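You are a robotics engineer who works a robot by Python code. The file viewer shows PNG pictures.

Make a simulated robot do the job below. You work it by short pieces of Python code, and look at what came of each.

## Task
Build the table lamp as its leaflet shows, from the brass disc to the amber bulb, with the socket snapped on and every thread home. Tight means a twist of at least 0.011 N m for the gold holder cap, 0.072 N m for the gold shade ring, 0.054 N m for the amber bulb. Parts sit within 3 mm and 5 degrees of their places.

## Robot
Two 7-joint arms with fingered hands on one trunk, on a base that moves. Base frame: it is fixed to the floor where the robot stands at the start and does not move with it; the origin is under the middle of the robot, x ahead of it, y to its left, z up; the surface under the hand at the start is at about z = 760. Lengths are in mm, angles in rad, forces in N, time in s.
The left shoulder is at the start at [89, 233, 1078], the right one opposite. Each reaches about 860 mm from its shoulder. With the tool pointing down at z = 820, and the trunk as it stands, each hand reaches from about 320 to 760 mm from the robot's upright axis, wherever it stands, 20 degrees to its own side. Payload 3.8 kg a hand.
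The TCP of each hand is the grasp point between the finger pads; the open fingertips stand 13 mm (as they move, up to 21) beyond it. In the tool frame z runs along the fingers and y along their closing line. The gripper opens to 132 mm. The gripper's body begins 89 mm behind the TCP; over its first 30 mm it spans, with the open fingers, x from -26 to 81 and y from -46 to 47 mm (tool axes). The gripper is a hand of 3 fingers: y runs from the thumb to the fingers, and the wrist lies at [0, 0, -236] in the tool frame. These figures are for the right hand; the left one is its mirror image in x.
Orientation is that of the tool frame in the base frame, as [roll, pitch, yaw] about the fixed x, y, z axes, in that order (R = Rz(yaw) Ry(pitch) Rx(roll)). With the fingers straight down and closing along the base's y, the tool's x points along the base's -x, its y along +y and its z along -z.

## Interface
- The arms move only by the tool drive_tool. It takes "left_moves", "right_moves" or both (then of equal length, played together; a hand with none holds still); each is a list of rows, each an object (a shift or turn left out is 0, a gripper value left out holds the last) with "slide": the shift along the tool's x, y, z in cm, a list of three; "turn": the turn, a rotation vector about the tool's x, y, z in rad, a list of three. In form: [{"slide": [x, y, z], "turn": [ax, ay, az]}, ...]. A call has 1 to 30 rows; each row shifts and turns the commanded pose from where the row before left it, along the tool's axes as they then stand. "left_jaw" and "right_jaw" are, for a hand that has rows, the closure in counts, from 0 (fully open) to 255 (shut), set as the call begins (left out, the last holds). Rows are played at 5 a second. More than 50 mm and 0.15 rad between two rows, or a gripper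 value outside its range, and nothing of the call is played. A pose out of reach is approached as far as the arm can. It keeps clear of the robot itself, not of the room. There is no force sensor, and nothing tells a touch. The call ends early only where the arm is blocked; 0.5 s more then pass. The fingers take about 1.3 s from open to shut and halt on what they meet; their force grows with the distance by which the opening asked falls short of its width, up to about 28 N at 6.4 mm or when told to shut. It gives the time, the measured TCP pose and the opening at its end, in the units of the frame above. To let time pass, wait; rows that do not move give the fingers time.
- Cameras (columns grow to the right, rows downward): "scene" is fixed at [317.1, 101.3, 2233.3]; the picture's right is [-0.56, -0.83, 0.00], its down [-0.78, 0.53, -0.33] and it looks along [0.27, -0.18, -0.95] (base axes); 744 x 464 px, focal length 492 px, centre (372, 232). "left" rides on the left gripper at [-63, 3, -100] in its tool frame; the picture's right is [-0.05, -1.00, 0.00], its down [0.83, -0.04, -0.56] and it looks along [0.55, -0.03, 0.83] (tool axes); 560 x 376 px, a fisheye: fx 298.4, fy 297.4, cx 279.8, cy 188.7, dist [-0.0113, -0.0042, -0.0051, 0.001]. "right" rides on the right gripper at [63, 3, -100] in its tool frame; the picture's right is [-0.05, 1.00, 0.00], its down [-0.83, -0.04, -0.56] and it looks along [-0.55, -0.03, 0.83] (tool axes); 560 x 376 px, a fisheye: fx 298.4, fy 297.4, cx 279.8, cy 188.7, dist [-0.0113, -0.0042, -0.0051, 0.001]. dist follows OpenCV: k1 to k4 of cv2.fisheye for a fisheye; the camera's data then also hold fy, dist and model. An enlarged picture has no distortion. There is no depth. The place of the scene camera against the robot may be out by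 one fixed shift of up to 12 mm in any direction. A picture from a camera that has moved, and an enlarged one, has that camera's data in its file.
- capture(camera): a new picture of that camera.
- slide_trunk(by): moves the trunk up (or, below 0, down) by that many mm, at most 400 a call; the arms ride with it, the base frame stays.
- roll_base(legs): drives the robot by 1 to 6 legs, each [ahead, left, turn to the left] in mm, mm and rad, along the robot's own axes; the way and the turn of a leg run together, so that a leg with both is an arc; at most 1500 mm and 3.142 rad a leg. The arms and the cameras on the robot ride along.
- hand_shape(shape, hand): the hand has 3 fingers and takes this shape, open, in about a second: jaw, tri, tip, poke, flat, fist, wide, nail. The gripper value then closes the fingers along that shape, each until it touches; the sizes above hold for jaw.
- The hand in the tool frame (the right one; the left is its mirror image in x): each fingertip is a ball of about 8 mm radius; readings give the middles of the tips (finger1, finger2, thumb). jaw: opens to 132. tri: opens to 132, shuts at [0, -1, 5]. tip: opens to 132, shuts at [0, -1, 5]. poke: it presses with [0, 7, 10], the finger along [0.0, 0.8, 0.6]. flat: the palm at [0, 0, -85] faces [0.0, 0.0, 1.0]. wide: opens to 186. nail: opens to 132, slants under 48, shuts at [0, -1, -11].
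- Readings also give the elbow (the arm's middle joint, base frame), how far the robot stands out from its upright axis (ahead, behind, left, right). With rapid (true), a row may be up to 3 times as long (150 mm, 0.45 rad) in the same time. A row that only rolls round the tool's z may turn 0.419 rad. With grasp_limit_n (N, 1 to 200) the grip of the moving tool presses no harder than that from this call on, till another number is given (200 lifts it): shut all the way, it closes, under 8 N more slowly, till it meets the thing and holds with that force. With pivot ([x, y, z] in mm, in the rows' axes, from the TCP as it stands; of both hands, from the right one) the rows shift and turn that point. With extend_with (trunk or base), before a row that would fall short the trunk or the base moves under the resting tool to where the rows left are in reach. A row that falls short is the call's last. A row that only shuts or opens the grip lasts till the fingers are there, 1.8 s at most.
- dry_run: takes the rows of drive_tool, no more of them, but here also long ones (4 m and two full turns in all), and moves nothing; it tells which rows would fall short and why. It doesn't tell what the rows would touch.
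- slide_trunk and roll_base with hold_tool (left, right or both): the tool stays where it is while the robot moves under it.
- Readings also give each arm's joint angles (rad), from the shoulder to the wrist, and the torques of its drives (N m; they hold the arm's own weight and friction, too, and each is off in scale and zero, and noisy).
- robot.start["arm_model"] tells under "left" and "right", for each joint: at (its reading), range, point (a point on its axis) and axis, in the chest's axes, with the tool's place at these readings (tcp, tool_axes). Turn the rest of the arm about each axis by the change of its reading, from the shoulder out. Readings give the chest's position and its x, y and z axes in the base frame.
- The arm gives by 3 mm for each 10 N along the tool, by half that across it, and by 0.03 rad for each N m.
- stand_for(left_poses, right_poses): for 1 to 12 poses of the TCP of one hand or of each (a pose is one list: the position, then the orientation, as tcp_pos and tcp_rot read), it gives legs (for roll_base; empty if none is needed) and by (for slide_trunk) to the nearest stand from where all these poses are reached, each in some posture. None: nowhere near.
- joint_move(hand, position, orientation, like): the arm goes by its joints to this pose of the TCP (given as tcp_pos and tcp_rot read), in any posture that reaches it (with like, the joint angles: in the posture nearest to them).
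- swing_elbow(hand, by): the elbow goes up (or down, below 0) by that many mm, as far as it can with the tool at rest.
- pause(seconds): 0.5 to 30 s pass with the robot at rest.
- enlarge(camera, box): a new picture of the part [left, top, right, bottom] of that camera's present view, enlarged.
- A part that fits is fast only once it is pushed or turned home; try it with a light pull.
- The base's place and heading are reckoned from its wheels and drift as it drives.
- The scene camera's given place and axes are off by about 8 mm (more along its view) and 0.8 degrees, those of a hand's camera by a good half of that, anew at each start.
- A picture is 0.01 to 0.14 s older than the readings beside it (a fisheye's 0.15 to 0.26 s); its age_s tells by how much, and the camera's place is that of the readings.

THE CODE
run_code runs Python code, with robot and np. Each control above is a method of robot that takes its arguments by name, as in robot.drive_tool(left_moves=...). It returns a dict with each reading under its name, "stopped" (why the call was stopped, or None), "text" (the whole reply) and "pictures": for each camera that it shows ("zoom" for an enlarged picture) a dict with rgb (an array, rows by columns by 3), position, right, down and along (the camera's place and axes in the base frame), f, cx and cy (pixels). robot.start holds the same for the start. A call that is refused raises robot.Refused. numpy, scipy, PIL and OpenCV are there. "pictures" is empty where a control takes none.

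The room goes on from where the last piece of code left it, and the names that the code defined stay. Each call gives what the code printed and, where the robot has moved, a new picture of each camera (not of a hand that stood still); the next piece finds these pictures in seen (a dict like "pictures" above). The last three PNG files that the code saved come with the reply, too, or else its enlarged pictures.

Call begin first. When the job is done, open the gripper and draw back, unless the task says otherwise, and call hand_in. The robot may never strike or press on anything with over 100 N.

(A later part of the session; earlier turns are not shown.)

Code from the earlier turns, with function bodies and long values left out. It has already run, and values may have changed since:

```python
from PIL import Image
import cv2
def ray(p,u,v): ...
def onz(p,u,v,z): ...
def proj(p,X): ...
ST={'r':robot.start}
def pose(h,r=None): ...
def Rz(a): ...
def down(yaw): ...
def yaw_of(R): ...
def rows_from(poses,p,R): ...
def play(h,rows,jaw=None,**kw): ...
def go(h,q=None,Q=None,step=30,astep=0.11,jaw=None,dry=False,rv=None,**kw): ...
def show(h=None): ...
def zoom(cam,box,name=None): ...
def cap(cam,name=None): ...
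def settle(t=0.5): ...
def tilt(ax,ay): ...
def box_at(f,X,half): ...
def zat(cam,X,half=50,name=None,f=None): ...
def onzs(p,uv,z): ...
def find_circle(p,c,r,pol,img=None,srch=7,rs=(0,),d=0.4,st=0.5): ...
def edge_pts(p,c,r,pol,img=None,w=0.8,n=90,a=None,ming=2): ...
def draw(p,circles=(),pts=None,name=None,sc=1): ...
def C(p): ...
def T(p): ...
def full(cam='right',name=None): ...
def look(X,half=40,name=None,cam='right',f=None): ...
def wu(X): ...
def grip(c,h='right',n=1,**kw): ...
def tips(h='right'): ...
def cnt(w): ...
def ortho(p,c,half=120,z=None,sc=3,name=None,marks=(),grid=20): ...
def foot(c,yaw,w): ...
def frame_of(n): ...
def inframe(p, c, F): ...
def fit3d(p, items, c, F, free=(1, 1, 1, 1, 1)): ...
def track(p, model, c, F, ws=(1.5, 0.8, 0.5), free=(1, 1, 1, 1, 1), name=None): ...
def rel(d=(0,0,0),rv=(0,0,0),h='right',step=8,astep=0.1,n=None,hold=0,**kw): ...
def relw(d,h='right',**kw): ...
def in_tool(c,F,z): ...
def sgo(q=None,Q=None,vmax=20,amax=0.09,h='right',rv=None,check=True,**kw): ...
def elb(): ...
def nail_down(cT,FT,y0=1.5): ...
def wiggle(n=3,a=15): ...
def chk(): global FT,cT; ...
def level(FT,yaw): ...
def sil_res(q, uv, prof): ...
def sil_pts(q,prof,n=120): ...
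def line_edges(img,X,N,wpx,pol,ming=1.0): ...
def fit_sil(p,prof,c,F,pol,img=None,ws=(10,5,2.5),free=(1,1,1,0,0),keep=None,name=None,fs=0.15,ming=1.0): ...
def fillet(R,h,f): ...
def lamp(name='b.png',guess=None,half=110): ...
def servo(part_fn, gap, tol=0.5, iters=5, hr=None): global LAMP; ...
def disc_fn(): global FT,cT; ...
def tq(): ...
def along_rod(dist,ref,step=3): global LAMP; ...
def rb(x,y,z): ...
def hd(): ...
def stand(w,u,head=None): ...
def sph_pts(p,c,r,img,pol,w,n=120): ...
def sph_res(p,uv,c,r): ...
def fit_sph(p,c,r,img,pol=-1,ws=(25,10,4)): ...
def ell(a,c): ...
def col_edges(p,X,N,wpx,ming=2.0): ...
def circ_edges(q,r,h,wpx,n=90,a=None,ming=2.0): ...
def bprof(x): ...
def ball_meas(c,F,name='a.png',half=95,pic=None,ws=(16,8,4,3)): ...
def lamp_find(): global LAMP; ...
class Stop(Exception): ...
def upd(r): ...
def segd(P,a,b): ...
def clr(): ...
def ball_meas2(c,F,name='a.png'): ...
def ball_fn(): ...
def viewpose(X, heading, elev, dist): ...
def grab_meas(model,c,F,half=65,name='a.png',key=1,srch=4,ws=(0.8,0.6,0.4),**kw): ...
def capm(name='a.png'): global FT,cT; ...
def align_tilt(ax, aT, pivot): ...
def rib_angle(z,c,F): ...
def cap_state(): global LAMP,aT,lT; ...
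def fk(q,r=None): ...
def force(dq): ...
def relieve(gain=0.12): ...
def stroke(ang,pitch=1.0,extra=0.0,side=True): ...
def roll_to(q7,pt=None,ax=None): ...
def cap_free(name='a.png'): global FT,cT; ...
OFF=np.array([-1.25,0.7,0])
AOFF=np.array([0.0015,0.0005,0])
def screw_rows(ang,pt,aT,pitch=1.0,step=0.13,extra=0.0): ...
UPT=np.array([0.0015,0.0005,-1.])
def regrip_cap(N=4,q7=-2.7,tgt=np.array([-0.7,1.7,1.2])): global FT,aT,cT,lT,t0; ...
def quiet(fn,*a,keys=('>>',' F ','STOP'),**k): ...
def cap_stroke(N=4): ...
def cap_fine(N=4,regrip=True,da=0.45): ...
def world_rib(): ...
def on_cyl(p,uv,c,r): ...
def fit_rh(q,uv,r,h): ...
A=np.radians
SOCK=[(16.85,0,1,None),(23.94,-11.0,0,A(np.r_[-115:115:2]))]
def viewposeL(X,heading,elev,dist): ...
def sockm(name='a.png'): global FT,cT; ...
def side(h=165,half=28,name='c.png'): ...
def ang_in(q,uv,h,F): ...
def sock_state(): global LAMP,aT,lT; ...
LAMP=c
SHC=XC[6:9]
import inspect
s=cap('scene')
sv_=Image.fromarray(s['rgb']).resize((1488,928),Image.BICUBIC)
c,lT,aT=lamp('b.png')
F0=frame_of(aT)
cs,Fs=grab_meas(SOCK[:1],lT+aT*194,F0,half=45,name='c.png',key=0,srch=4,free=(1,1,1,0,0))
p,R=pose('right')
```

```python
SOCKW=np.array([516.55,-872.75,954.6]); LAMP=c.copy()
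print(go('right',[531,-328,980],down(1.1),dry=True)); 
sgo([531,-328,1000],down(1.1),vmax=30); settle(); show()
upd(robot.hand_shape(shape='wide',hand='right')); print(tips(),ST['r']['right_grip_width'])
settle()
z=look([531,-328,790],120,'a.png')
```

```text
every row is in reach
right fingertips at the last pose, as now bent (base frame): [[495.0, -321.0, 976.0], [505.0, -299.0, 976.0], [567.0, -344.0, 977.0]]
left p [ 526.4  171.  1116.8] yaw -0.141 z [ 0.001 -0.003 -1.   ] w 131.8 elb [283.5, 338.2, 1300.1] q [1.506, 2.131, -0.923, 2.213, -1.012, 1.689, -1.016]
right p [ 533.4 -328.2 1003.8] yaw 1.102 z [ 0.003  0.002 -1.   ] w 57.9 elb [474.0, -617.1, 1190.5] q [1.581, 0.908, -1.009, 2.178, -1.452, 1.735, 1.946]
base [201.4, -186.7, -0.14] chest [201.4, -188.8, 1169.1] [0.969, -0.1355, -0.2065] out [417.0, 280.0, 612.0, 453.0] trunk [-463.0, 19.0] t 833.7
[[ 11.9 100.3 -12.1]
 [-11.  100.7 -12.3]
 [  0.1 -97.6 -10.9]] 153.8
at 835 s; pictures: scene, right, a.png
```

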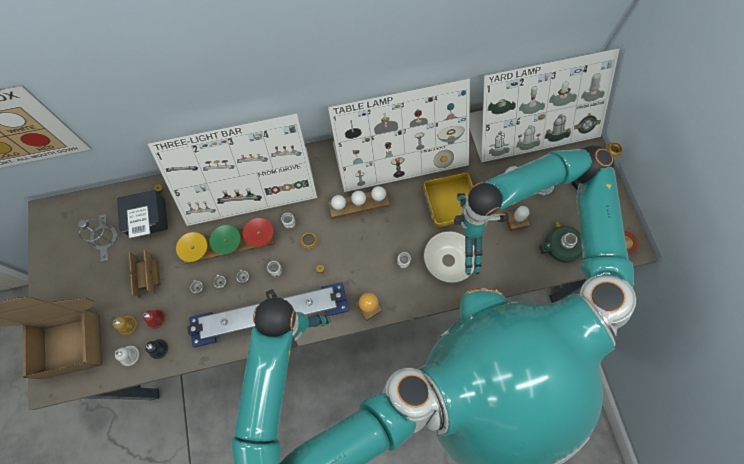

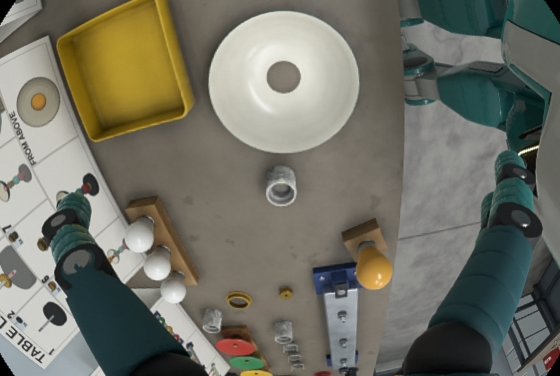

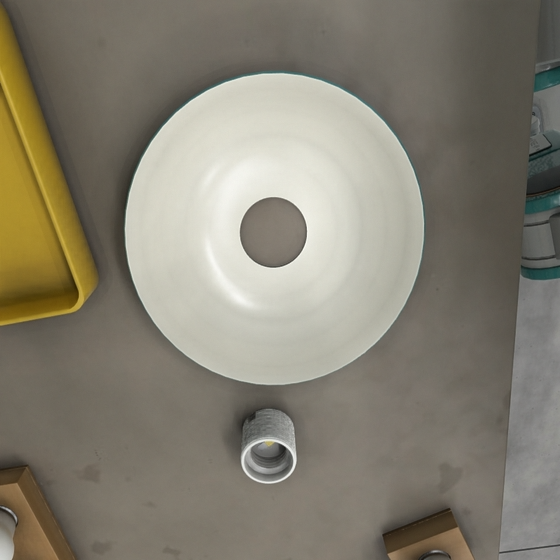

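```python
print(SHC, tips(), ST['r']['right_grip_width'])
p,R=pose('right')
SH=[(20.1,0,1,None),(79.0,43,-1,None)]
c0=R.T@(np.array([531,-328,762.])-p); F0=frame_of(UPT)
cS,FS=grab_meas(SH,c0,F0,half=120,name='a.png',key=0,srch=14,ws=(2,1.2,0.8),free=(1,1,1,0,0))
print(p+R@cS)
w=p+R@cS
sgo([w[0],w[1],890],down(1.1)); settle()
p,R=pose('right')
cS,FS=grab_meas(SH,R.T@(w-p),F0,half=150,name='b.png',key=0,srch=5,ws=(2,1.2,0.8),free=(1,1,1,1,1))
print(p+R@cS)
q=inframe(T(ST['z']),cS,FS)
for r_,h_,pol in [(20.1,0,1),(79,43,-1)]:
    uv=edge_pts(q,[0,0,h_],r_,pol,w=1.5); print(fit_rh.__doc__, np.median(np.linalg.norm(onzs(q,uv,h_)[:,:2],axis=1)))
show()
```

```text
[ 530.736 -328.44   762.706] [[  11.7  102.   -12.4]
 [ -12.1  102.1  -13. ]
 [  -0.1 -102.2  -16.1]] 186.1
in tool [ -7.974   0.402 240.018] axis [ 0.001  0.    -1.   ] err 0.058 [90, 90]
[ 537.313 -320.536  763.806]
in tool [  0.671   0.603 125.582] axis [-0.003  0.    -1.   ] err 0.053 [90, 90]
[ 536.607 -318.38   763.116]
None 20.092915687453598
None 79.00761059603553
left p [ 526.4  171.  1116.8] yaw -0.141 z [ 0.001 -0.003 -1.   ] w 131.8 elb [283.5, 338.2, 1300.1] q [1.506, 2.131, -0.923, 2.213, -1.012, 1.689, -1.016]
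right p [ 537.1 -318.3  888.7] yaw 1.102 z [ 0.003  0.002 -1.   ] w 186.1 elb [472.6, -613.1, 1120.5] q [1.391, 0.831, -1.178, 2.154, -1.756, 1.609, 1.92]
base [201.4, -186.7, -0.14] chest [201.4, -188.8, 1169.1] [0.969, -0.1355, -0.2065] out [459.0, 280.0, 612.0, 444.0] trunk [-463.0, 19.0] t 838.0
at 838 s; pictures: scene, right, a.png, b.png
```

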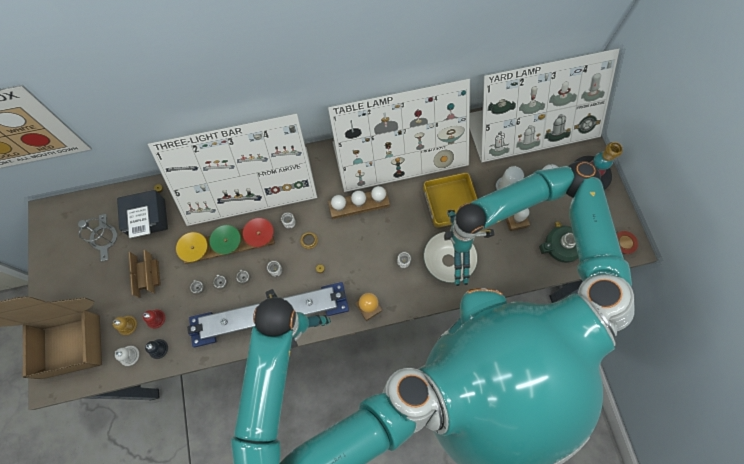

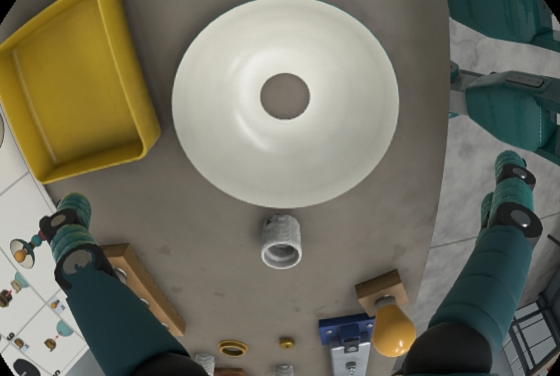

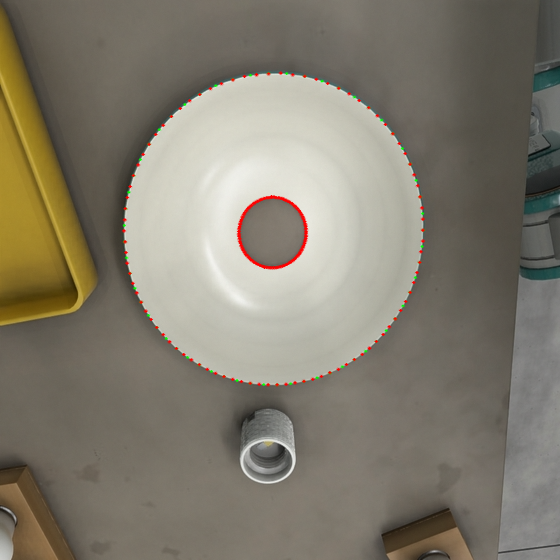

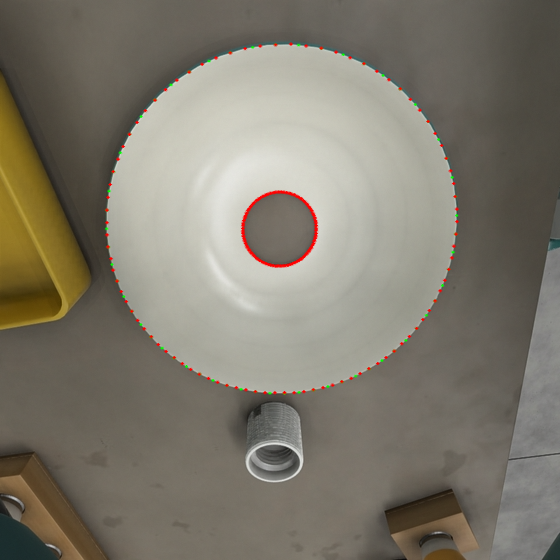

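```python
SHW=p+R@cS
for c_ in (20,35,50):
    grip(c_,n=2); print(c_,tips(),ST['r']['right_grip_width'])
grip(35,n=2)
P,Q=viewposeL([537,-318,840],-2.0,0.22,560); print(P)
print(go('left',P,Q,dry=True))
```

```text
20 [[ 12.   95.5  -7.9]
 [-11.4  94.1  -6.5]
 [  0.1 -95.4  -9.6]] 172.1
35 [[ 11.9  88.1  -2.5]
 [-11.5  88.4  -4.4]
 [  0.1 -88.2  -4.5]] 160.2
50 [[ 11.7  82.8   0.1]
 [-12.4  82.6   0.1]
 [  0.3 -84.3  -0.9]] 150.5
[703.608  79.153 932.459]
every row is in reach
left fingertips at the last pose, as now bent (base frame): [[638.0, 115.0, 921.0], [630.0, 100.0, 937.0], [770.0, 46.0, 930.0]]
at 842 s; pictures: scene, right
```

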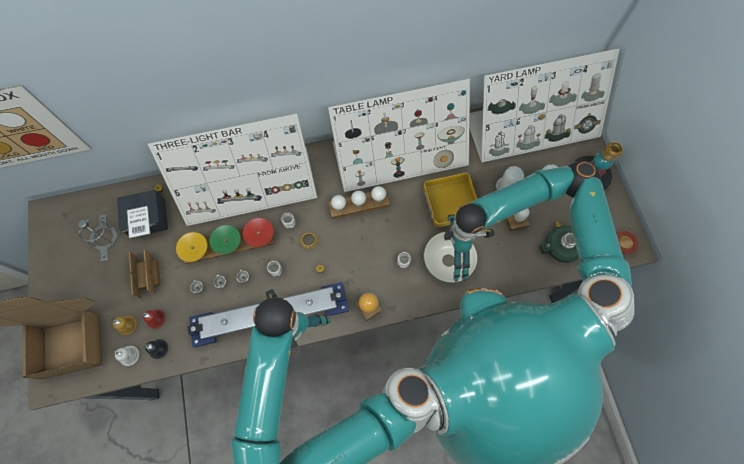

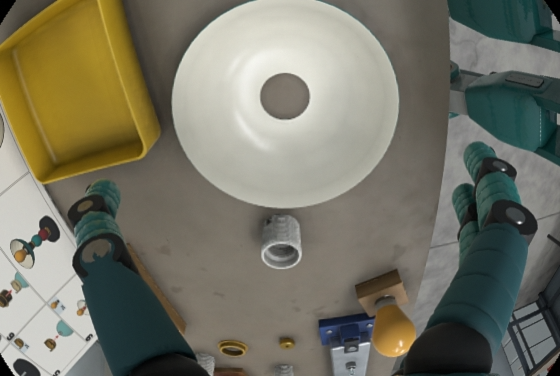

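```python
sgo(P,Q,h='left',vmax=25); settle()
def sidez(X,half=60,name='c.png',k=1.6):
    f=cap('left'); z=zoom('left',box_at(f,np.array(X,float),half)); Image.fromarray(cv2.resize(z['rgb'][::-1,::-1],None,fx=k,fy=k,interpolation=cv2.INTER_CUBIC)).save(name); return z
zl=sidez([537,-318,850],75)
```

```text
at 848 s; pictures: scene, left, c.png
```

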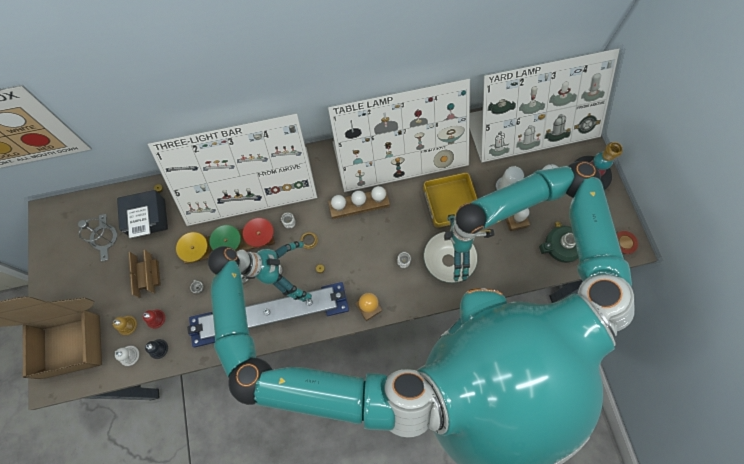

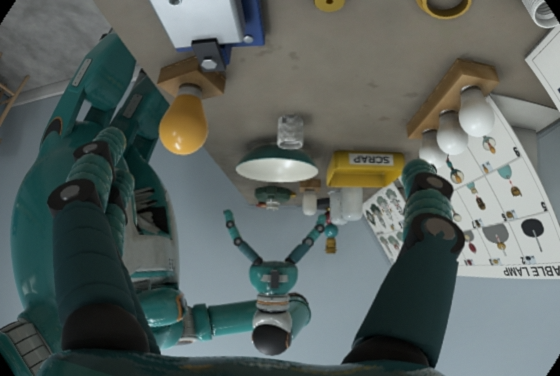

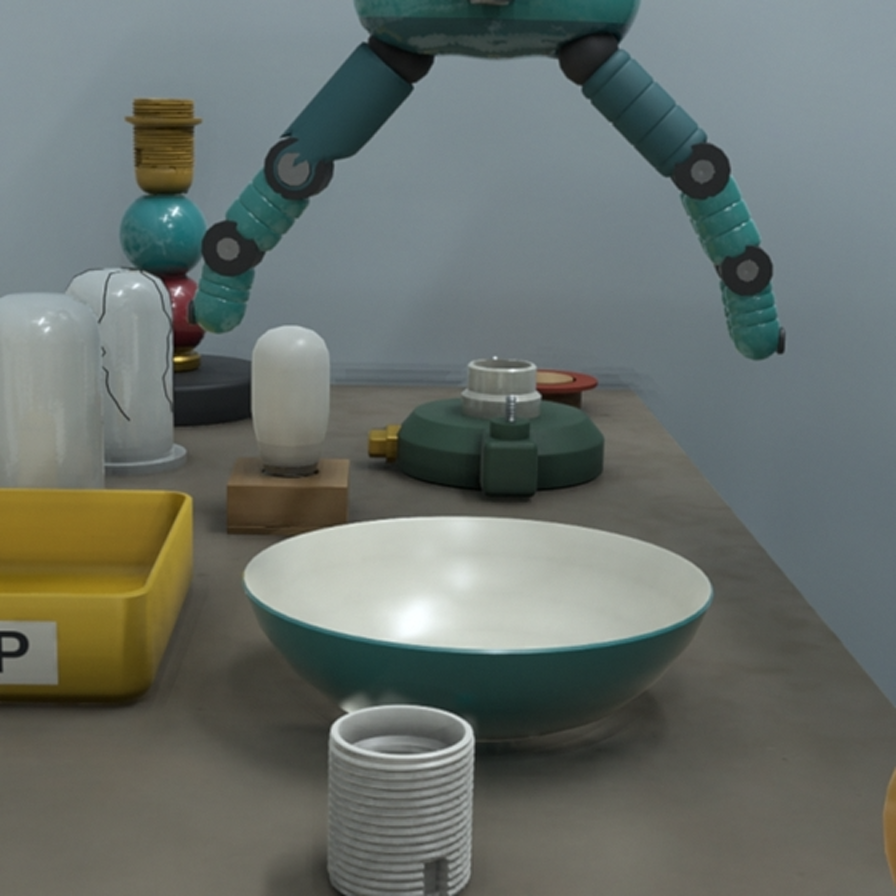

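```python
f=full()
ortho(f,[537,-318,800],half=180,z=800,sc=2.2,name='a.png',marks=[(SHW,79),(SHW,113)],grid=20)
# tray height from the side view
for uv in [(190,492),(145,595),(145,690),(245,580),(712,595)]:
    u,v=560-uv[0]/1.6,560-uv[1]/1.6
    print(uv,onz(zl,u,v,800),onz(zl,u,v,760))
```

```text
(190, 492) [ 582.067 -488.508  800.   ] [ 541.717 -653.15   760.   ]
(145, 595) [ 631.54 -348.38  800.  ] [ 603.271 -478.802  760.   ]
(145, 690) [ 651.171 -258.681  800.   ] [ 627.696 -367.199  760.   ]
(245, 580) [ 595.31  -356.462  800.   ] [ 558.194 -488.859  760.   ]
(712, 595) [ 447.204 -295.16   800.   ] [ 373.92  -412.586  760.   ]
at 848 s; pictures: a.png
```

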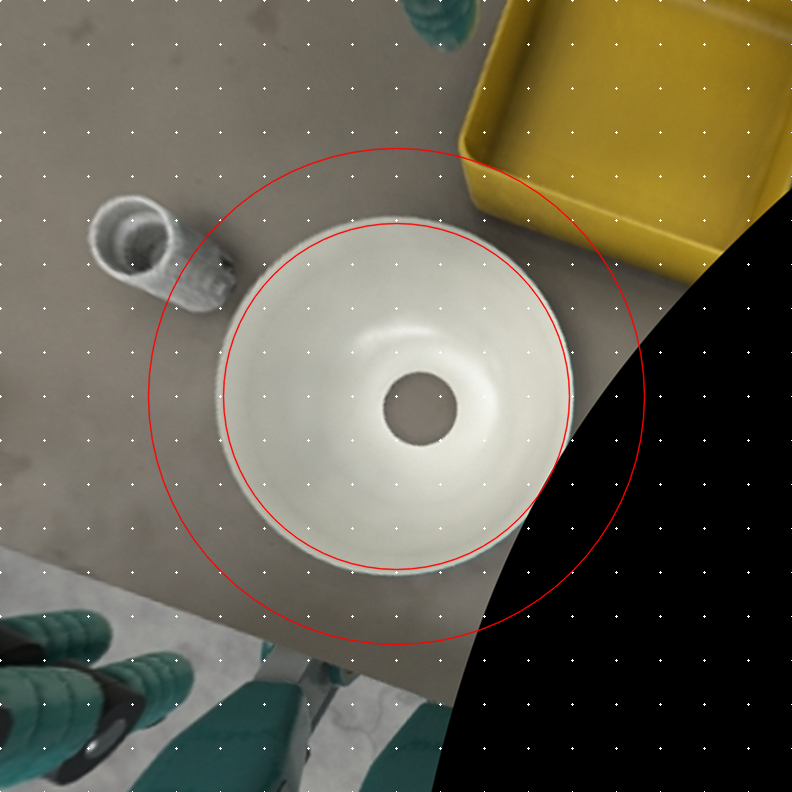

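```python
grip(8,n=2)
sgo([SHW[0],SHW[1],850],down(1.8)); settle()
def shadem(name='a.png',srch=4,free=(1,1,1,1,1),half=185):
    global cS,FS
    cS,FS=grab_meas(SH,cS,FS,half=half,name=name,key=0,srch=srch,ws=(2,1.2,0.8),free=free); return cS,FS[:,2]
p,R=pose('right'); cS=R.T@(SHW-p); FS=frame_of(UPT)
shadem()
d=cS-np.array([-0.5,0.8,cS[2]]); rel(d+[0,0,cS[2]-50],step=8); settle()
cS=np.array([-0.5,0.8,50]); shadem('b.png'); print(tips())
zl=sidez([537,-318,830],65)
```

```text
in tool [-0.259  0.177 85.468] axis [ 0.     0.007 -1.   ] err 0.061 [90, 90]
in tool [ 0.713  1.285 50.709] axis [ 0.     0.007 -1.   ] err 0.048 [90, 90]
[[ 12.3  98.1 -10.6]
 [-11.5  98.9 -11.1]
 [  0.5 -99.2 -13. ]]
at 854 s; pictures: scene, right, a.png, b.png, c.png
```

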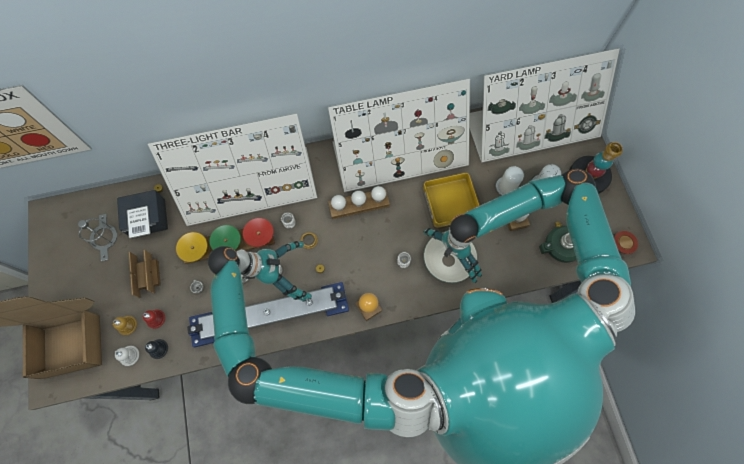

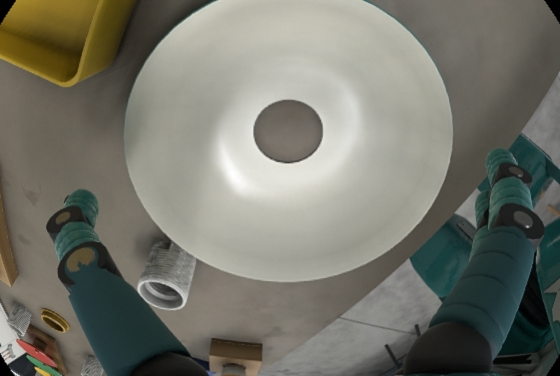

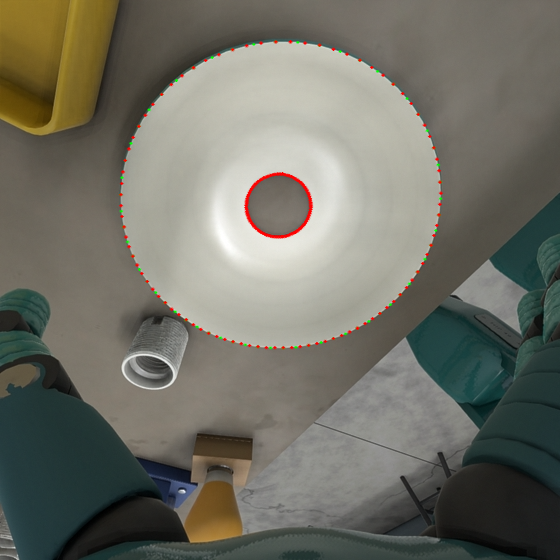

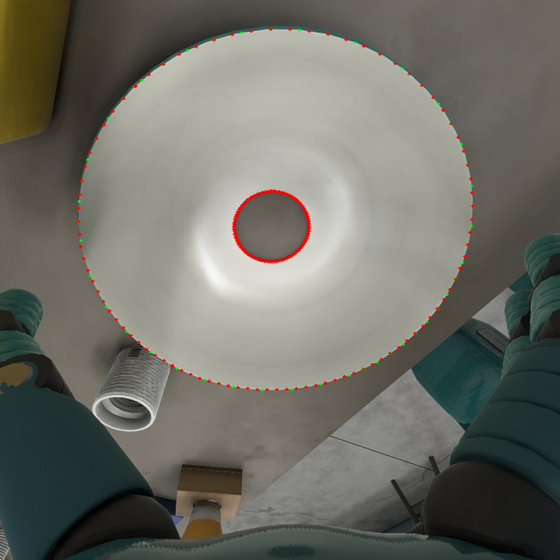

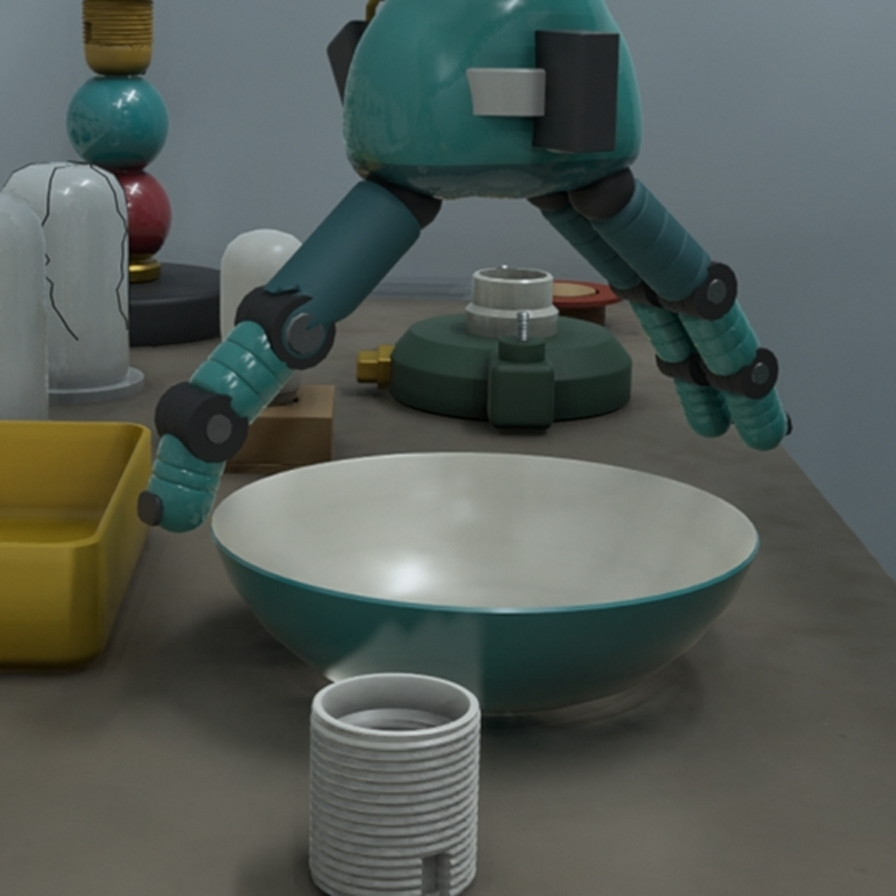

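```python
rel(cS-np.array([-0.3,0.6,33]),step=5); settle(); cS=np.array([-0.3,0.6,33]); shadem(); t0=tq()
grip(30,n=2,grasp_limit_n=15); print(tips(),ST['r']['right_grip_width'])
grip(255,n=3,grasp_limit_n=15); print(tips(),ST['r']['right_grip_width']); settle(); shadem()
relw([0,0,10],step=3); settle(); shadem('b.png'); print(tips(),ST['r']['right_grip_width'])
zl=sidez([537,-318,820],60)
```

```text
in tool [-0.808  1.058 33.45 ] axis [-0.     0.008 -1.   ] err 0.051 [90, 90]
[[ 12.3  89.1  -5.1]
 [-12.8  89.9  -5.6]
 [  0.2 -91.3  -6.9]] 163.8
[[ 11.5  86.8  -2.4]
 [-11.8  87.2  -2.8]
 [  0.  -86.2  -3.1]] 157.4
in tool [-0.624  1.201 34.34 ] axis [-0.001  0.009 -1.   ] err 0.050 [90, 88]
in tool [-0.755  1.19  34.748] axis [ 0.004  0.009 -1.   ] err 0.063 [90, 89]
[[ 13.4  85.9  -2.8]
 [-12.5  86.2  -2.8]
 [  0.  -86.2  -3.1]] 157.8
at 860 s; pictures: scene, right, a.png, b.png, c.png
```

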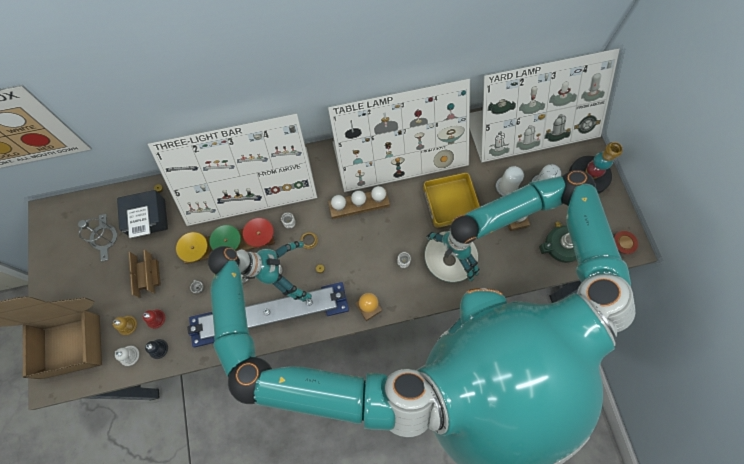

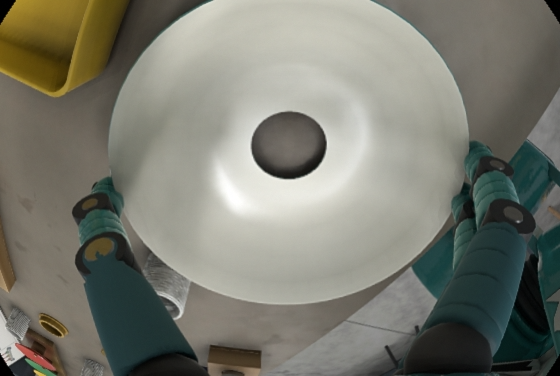

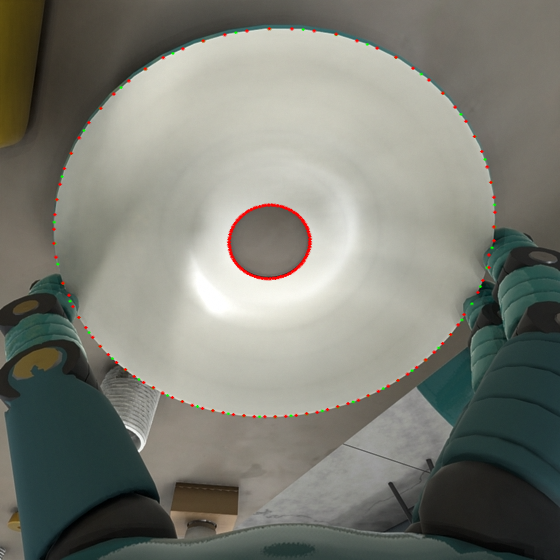

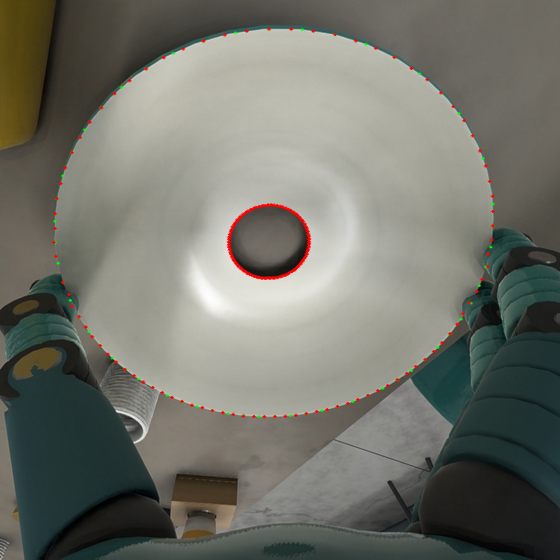

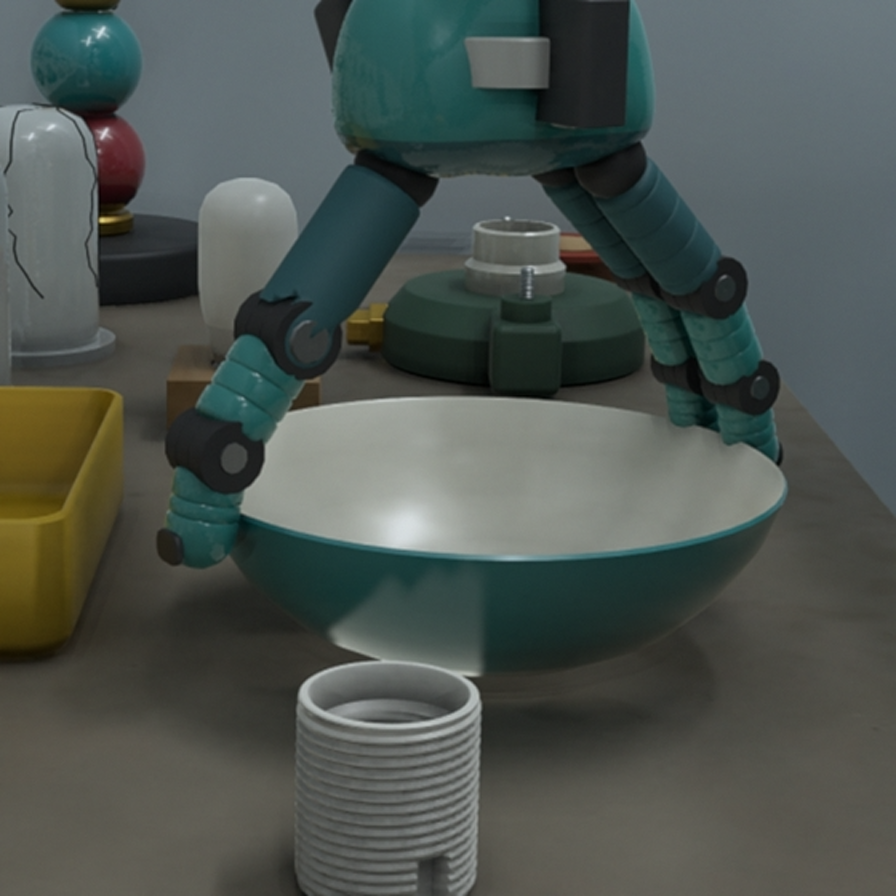

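```python
settle(8); shadem(); wiggle(3,8); shadem(); settle(8); shadem(); print(tips(),ST['r']['right_grip_width'],force(tq()-t0))
```

```text
in tool [-0.267  0.833 34.927] axis [-0.008  0.012 -1.   ] err 0.066 [90, 88]
in tool [-0.256  0.546 34.866] axis [-0.006  0.013 -1.   ] err 0.060 [90, 89]
in tool [ 4.344 -1.914 35.911] axis [ 0.027 -0.052 -0.998] err 0.341 [20, 8]
[[ 12.6  11.7   3.2]
 [-12.4   8.4   4.5]
 [ -0.1  -9.    1.9]] 6.3 (array([-0.644,  0.592, -2.642]), np.float64(0.03))
at 879 s; pictures: scene, right, a.png
```

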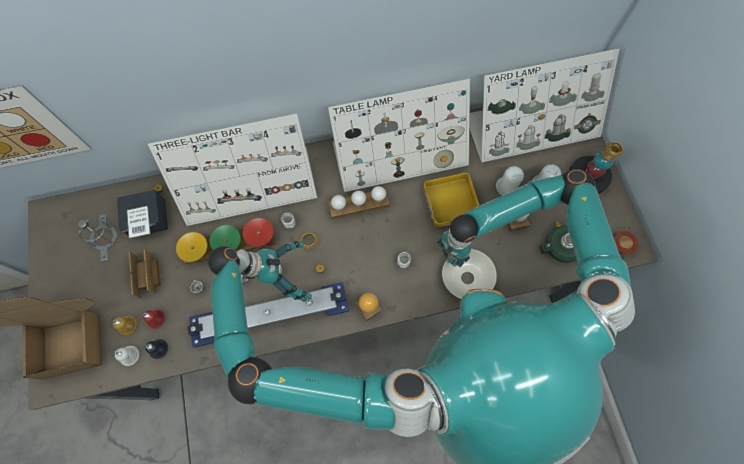

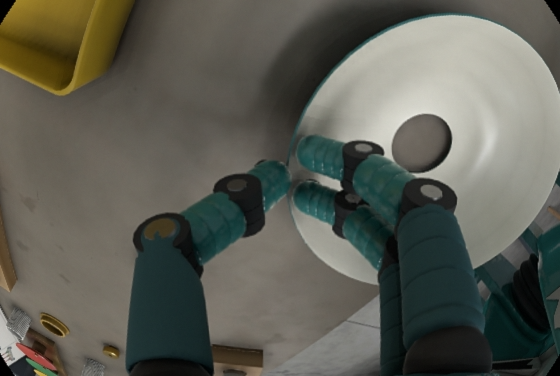

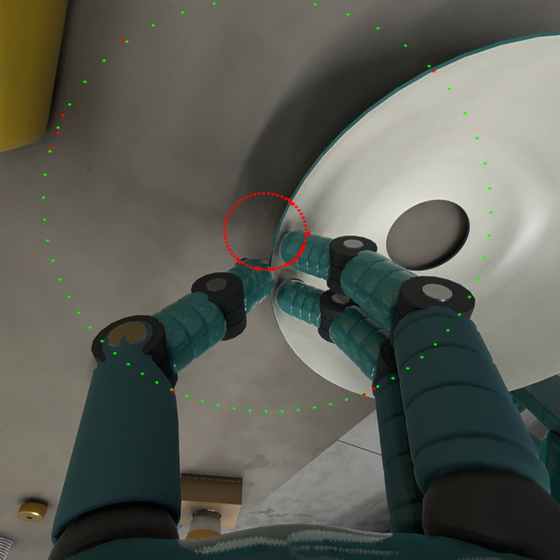

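```python
zl=sidez([500,-330,810],70)
f=full(name=None); z=zoom('right',[200,0,560,360],'b.png'); z['tool']=pose('right'); z['cam']='right'
fT=T(cap('right'))
o,d=ray(fT,421,143); 
for zz in (30,35,40,45): print(zz,o+d*(zz-o[2])/d[2])
print(tips()); show()
```

```text
30 [ 2.496 73.396 30.   ]
35 [ 0.098 76.074 35.   ]
40 [-2.3   78.751 40.   ]
45 [-4.698 81.428 45.   ]
[[ 12.6  11.7   3.2]
 [-12.4   8.4   4.5]
 [ -0.1  -9.    1.9]]
left p [702.8  80.  932.5] yaw 1.136 z [-0.288 -0.624 -0.726] w 131.8 elb [483.0, 289.3, 1167.7] q [1.218, 1.374, -1.168, 1.281, -0.74, 1.489, -0.236]
right p [ 538.5 -321.2  806.6] yaw 1.798 z [-0.007 -0.001 -1.   ] w 6.3 elb [465.4, -606.9, 1088.5] q [1.319, 0.792, -1.347, 2.059, -1.915, 1.457, 1.187]
base [201.4, -186.7, -0.14] chest [201.3, -188.3, 1167.3] [0.9684, -0.1354, -0.2097] out [549.0, 280.0, 580.0, 442.0] trunk [-463.0, 19.0] t 879.4
at 879 s; pictures: c.png, b.png
```

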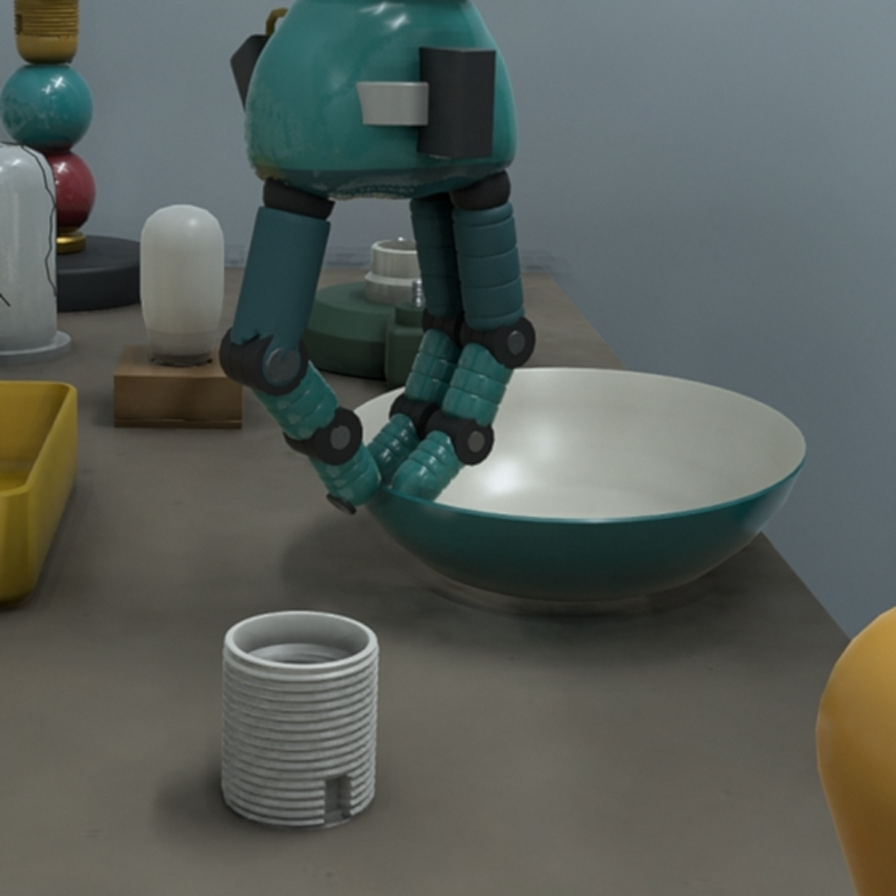

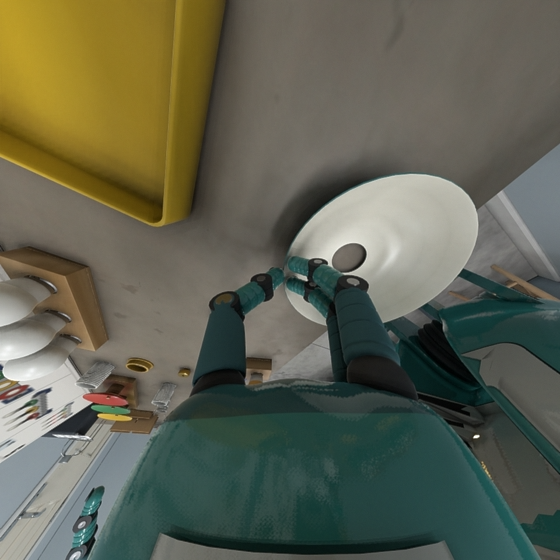

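```python
rel([0,-55,0],step=3,hold=1); settle()
pic=cap('right','a.png')
print(tips())
grip(225,n=2); print(tips(),ST['r']['right_grip_width'])
grip(205,n=2); print(tips(),ST['r']['right_grip_width'])
relw([0,0,90],step=8); settle()
upd(robot.hand_shape(shape='jaw',hand='right'))
p,R=pose('right'); cS=np.array([0,77,p[2]-763]); FS=frame_of(UPT)
sgo(p+R@[0,77,0],R); settle(); p,R=pose('right'); cS=np.array([0,0,p[2]-763])
shadem('b.png',srch=14,half=150); SHW=p+R@cS; print(SHW,wu(SHW))
```

```text
[[ 12.4   6.7   3.8]
 [-12.2   5.1   4. ]
 [ -0.5  -5.2   1.9]]
[[ 12.1  18.4   4.9]
 [-11.6  20.1   5.1]
 [  0.4 -19.7   3.7]] 21.6
[[ 12.5  26.5   5.1]
 [-12.4  27.    5.5]
 [ -0.1 -27.4   4. ]] 35.1
in tool [ -8.269   8.729 132.25 ] axis [ 0.001  0.006 -1.   ] err 0.052 [90, 90]
[ 507.644 -320.8    762.692] [ 588.799 -117.062]
at 893 s; pictures: scene, right, a.png, b.png
```

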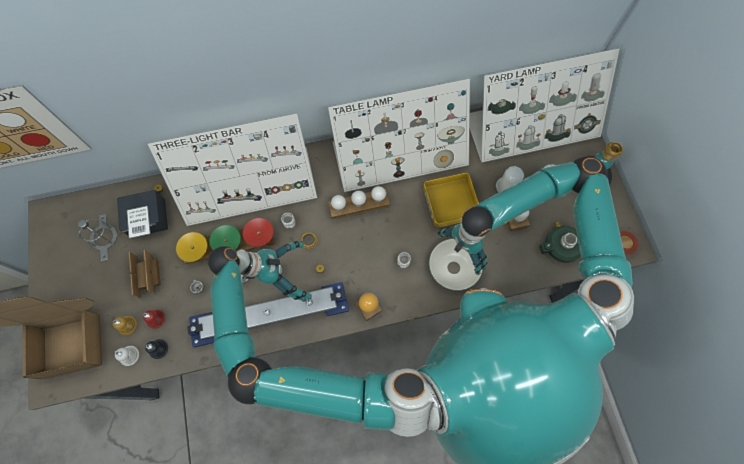

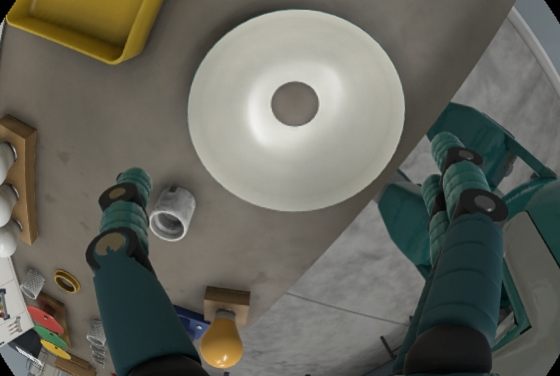

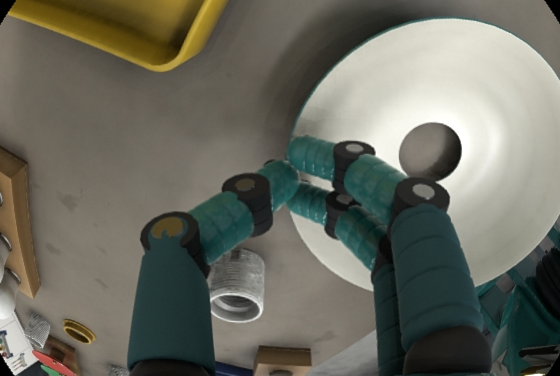

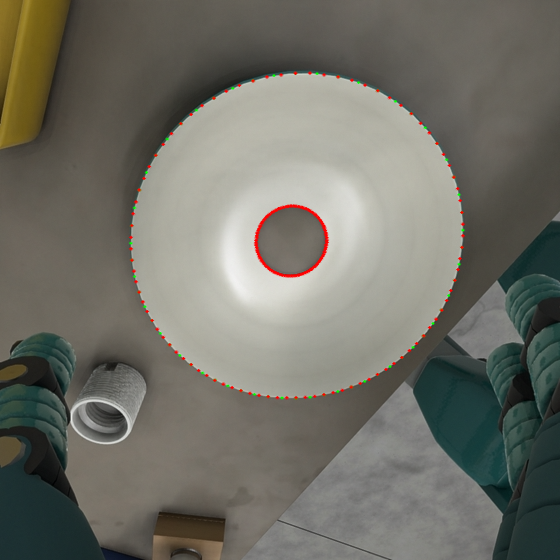

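```python
zl=sidez([SHW[0],SHW[1],785],52,'c.png')
# profile from the silhouette: green outside
im=zl['rgb'].astype(float); g=(im[...,1]+im[...,2])/2-im[...,0]
m=(g>14)
import scipy.ndimage as ndi
lab,n=ndi.label(m); k=np.argmax([np.sum(lab==i) for i in range(1,n+1)])+1; M=lab==k
vs,us=np.nonzero(M)
# envelope: for each height the largest radius whose circle stays inside the mask's lower outline
cnts,_=cv2.findContours(M.astype('u1'),cv2.RETR_EXTERNAL,cv2.CHAIN_APPROX_NONE); P_=cnts[0][:,0,:].astype(float)+0.5
hull=cv2.convexHull(P_.astype('f4'))[:,0,:]
print(len(P_),P_[:,0].min(),P_[:,0].max())
uL=P_[np.argmin(P_[:,0])]; uR=P_[np.argmax(P_[:,0])]
print(onz(zl,*uL,805.7),onz(zl,*uR,805.7))
def pinch_pose(c,phi,th,inside='thumb',rp=74.0,hp=33.0):
    # c: hole centre; phi: direction from the centre to the pinch; th: tilt of the tool
    o=np.array([np.cos(phi),np.sin(phi),0]); zt=-o*np.sin(th)-np.array([0,0,1])*np.cos(th)
    yo=o*np.cos(th)-np.array([0,0,1])*np.sin(th)
    y=yo if inside=='thumb' else -yo
    Q=np.stack([np.cross(y,zt),y,zt],1)
    return np.array(c)+o*rp+[0,0,hp]-zt*5,Q
for ins in ('thumb','fingers'):
  for ph in (20,45,110,140,159,200,250):
    P,Q=pinch_pose(SHW,A(ph),0.6,ins)
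    t=go('right',P,Q,dry=True)
    print(ins,ph,t[:150].replace('\n',' | '))
print(robot.start['arm_model']['right'])
```

```text
1001 43.5 464.5
[ 437.557 -268.069  805.7  ] [ 575.506 -334.762  805.7  ]
thumb 20 right hand would fall short: row 26, 27, 28 (row 26: joint 3, 7 at its end (1 is at the shoulder); short by 4.0 mm and 0.122 rad; another posture of t
thumb 45 right hand would fall short: row 24 (row 24: joint 3, 7 at its end (1 is at the shoulder); short by 4.0 mm and 0.07 rad; another posture of the arm re
thumb 110 every row is in reach | right fingertips at the last pose, as now bent (base frame): [[449.0, -198.0, 753.0], [471.0, -189.0, 753.0], [502.0, -308.0, 83
thumb 140 right hand would fall short: row 5, 6, 7, 8, 9, 10 (row 5: the arm would meet the robot's body; short by 3.0 mm and 0.035 rad; no clear posture reache
thumb 159 right hand would fall short: row 5, 6, 7, 8 (row 5: the arm would meet the robot's body; short by 16.0 mm and 0.105 rad; no clear posture reaches the 
thumb 200 right hand would fall short: row 3, 4, 5, 6 (row 3: joint 4 at its end (1 is at the shoulder); short by 10.0 mm and 0.052 rad; the last pose is in rea
thumb 250 every row is in reach | right fingertips at the last pose, as now bent (base frame): [[471.0, -451.0, 753.0], [449.0, -442.0, 753.0], [502.0, -332.0, 83
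fingers 20 every row is in reach | right fingertips at the last pose, as now bent (base frame): [[522.0, -327.0, 837.0], [514.0, -304.0, 837.0], [634.0, -273.0, 75
fingers 45 every row is in reach | right fingertips at the last pose, as now bent (base frame): [[523.0, -320.0, 837.0], [506.0, -303.0, 837.0], [603.0, -223.0, 75
fingers 110 every row is in reach | right fingertips at the last pose, as now bent (base frame): [[513.0, -304.0, 837.0], [490.0, -312.0, 837.0], [459.0, -192.0, 75
fingers 140 right hand would fall short: row 14, 15, 16, 17, 18, 19, 20, 21 (row 14: the arm would meet the robot's body; short by 5.0 mm and 0.087 rad; no clear 
fingers 159 right hand would fall short: row 12, 13, 14, 15, 16, 17, 18, 19, 20, 21, 22, 23, 24 (row 12: the arm would meet the robot's body; short by 4.0 mm and 
fingers 200 right hand would fall short: row 17, 18, 19, 20, 21, 22, 23, 24, 25, 26, 27, 28 (row 17: joint 4, 6 at its end (1 is at the shoulder); short by 5.0 mm
fingers 250 every row is in reach | right fingertips at the last pose, as now bent (base frame): [[490.0, -327.0, 837.0], [513.0, -336.0, 837.0], [460.0, -448.0, 75
{'at': [0.07854, 1.80973, 0.89186, 1.66784, -1.29137, 2.00992, 1.89909], 'range': [[-1.15192, 2.96706], [-0.40143, 2.56563], [-2.56563, 2.56563], [0.03491, 2.51327], [-2.86234, 2.86234], [-2.00713, 2.00713], [-3.00197, 3.00197]], 'point': [[20.0, -173.9, 0.0], [21.6, -242.9, 0.1], [22.1, -336.9, 23.0], [39.9, -550.3, 100.1], [95.1, -550.6, 183.1], [208.9, -491.6, 339.8], [234.4, -491.6, 291.1]], 'axis': [[0.0, -0.9553, 0.2955], [-0.9969, -0.0232, -0.075], [0.0048, -0.9715, 0.2368], [-0.825, 0.13, 0.55], [0.562, 0.2912, 0.7742], [-0.2848, 0.9469, -0.1495], [0.464, -0.0003, -0.8859]], 'slides': [False, False, False, False, False, False, False], 'tcp':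 [318.5, -491.7, 130.4], 'tool_axes': [[-0.8859, 0.0008, -0.464], [0.0008, 1.0, 0.0001], [0.464, -0.0003, -0.8859]]}
at 893 s; pictures: scene, c.png
```

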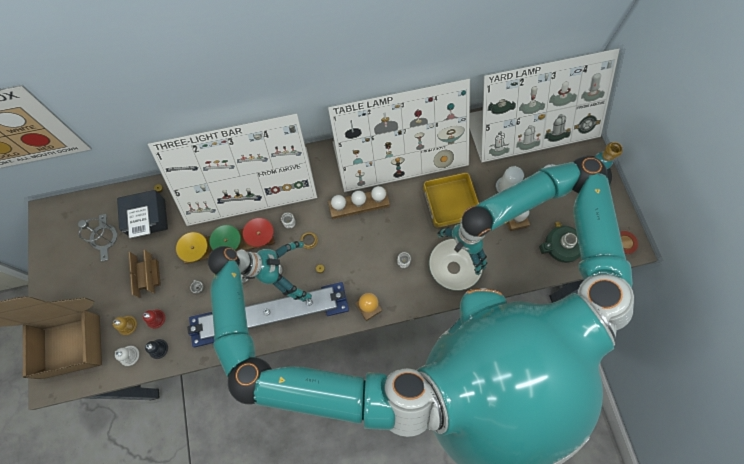

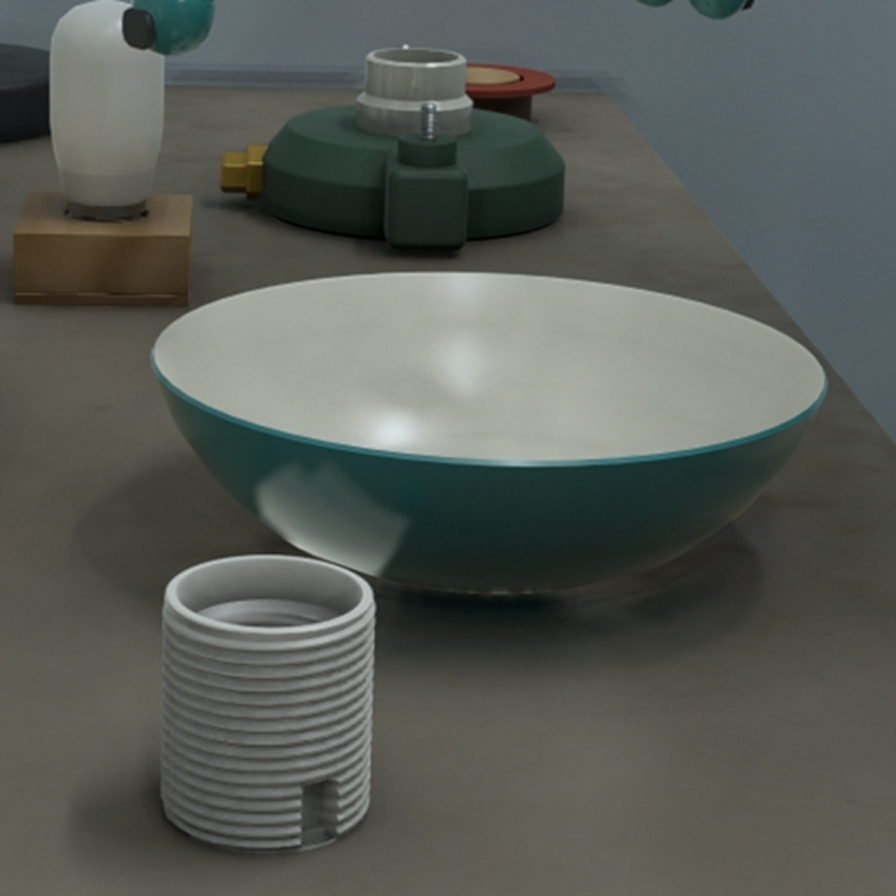

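```python
grip(cnt(30),n=1,grasp_limit_n=200)
P,Q=pinch_pose(SHW,A(250),0.6,'thumb',rp=74.6,hp=32)
wall=np.array([np.cos(A(250))*np.sin(0.45),np.sin(A(250))*np.sin(0.45),np.cos(0.45)])
sgo(P+wall*60,Q,vmax=15); settle(); show()
def shade_from_world(Wp,name='a.png',srch=5):
    global cS,FS
    p,R=pose('right'); cS=R.T@(Wp-p); FS=frame_of(R.T@np.array([0,0,1.])); shadem(name,srch=srch,half=150)
    w=p+R@cS; print('world',w,'axis',R@FS[:,2]); return w
SHW=shade_from_world(SHW)
```

```text
left p [702.8  80.1 932.5] yaw 1.136 z [-0.288 -0.624 -0.726] w 131.8 elb [483.0, 289.3, 1167.7] q [1.218, 1.372, -1.169, 1.279, -0.74, 1.489, -0.237]
right p [ 470.3 -417.3  850.8] yaw 2.790 z [ 0.189  0.531 -0.826] w 29.7 elb [257.6, -748.3, 1180.0] q [0.862, 1.613, -1.168, 2.421, -1.705, 0.578, -0.4]
base [201.4, -186.7, -0.14] chest [201.1, -188.2, 1167.6] [0.9686, -0.1355, -0.2084] out [549.0, 280.0, 580.0, 623.0] trunk [-463.0, 19.0] t 899.9
in tool [  2.665 -35.386 132.253] axis [-0.003 -0.562 -0.827] err 0.082 [90, 81]
world [ 507.962 -320.596  761.469] axis [ 0.001 -0.003  1.   ]
at 900 s; pictures: scene, right, a.png
```

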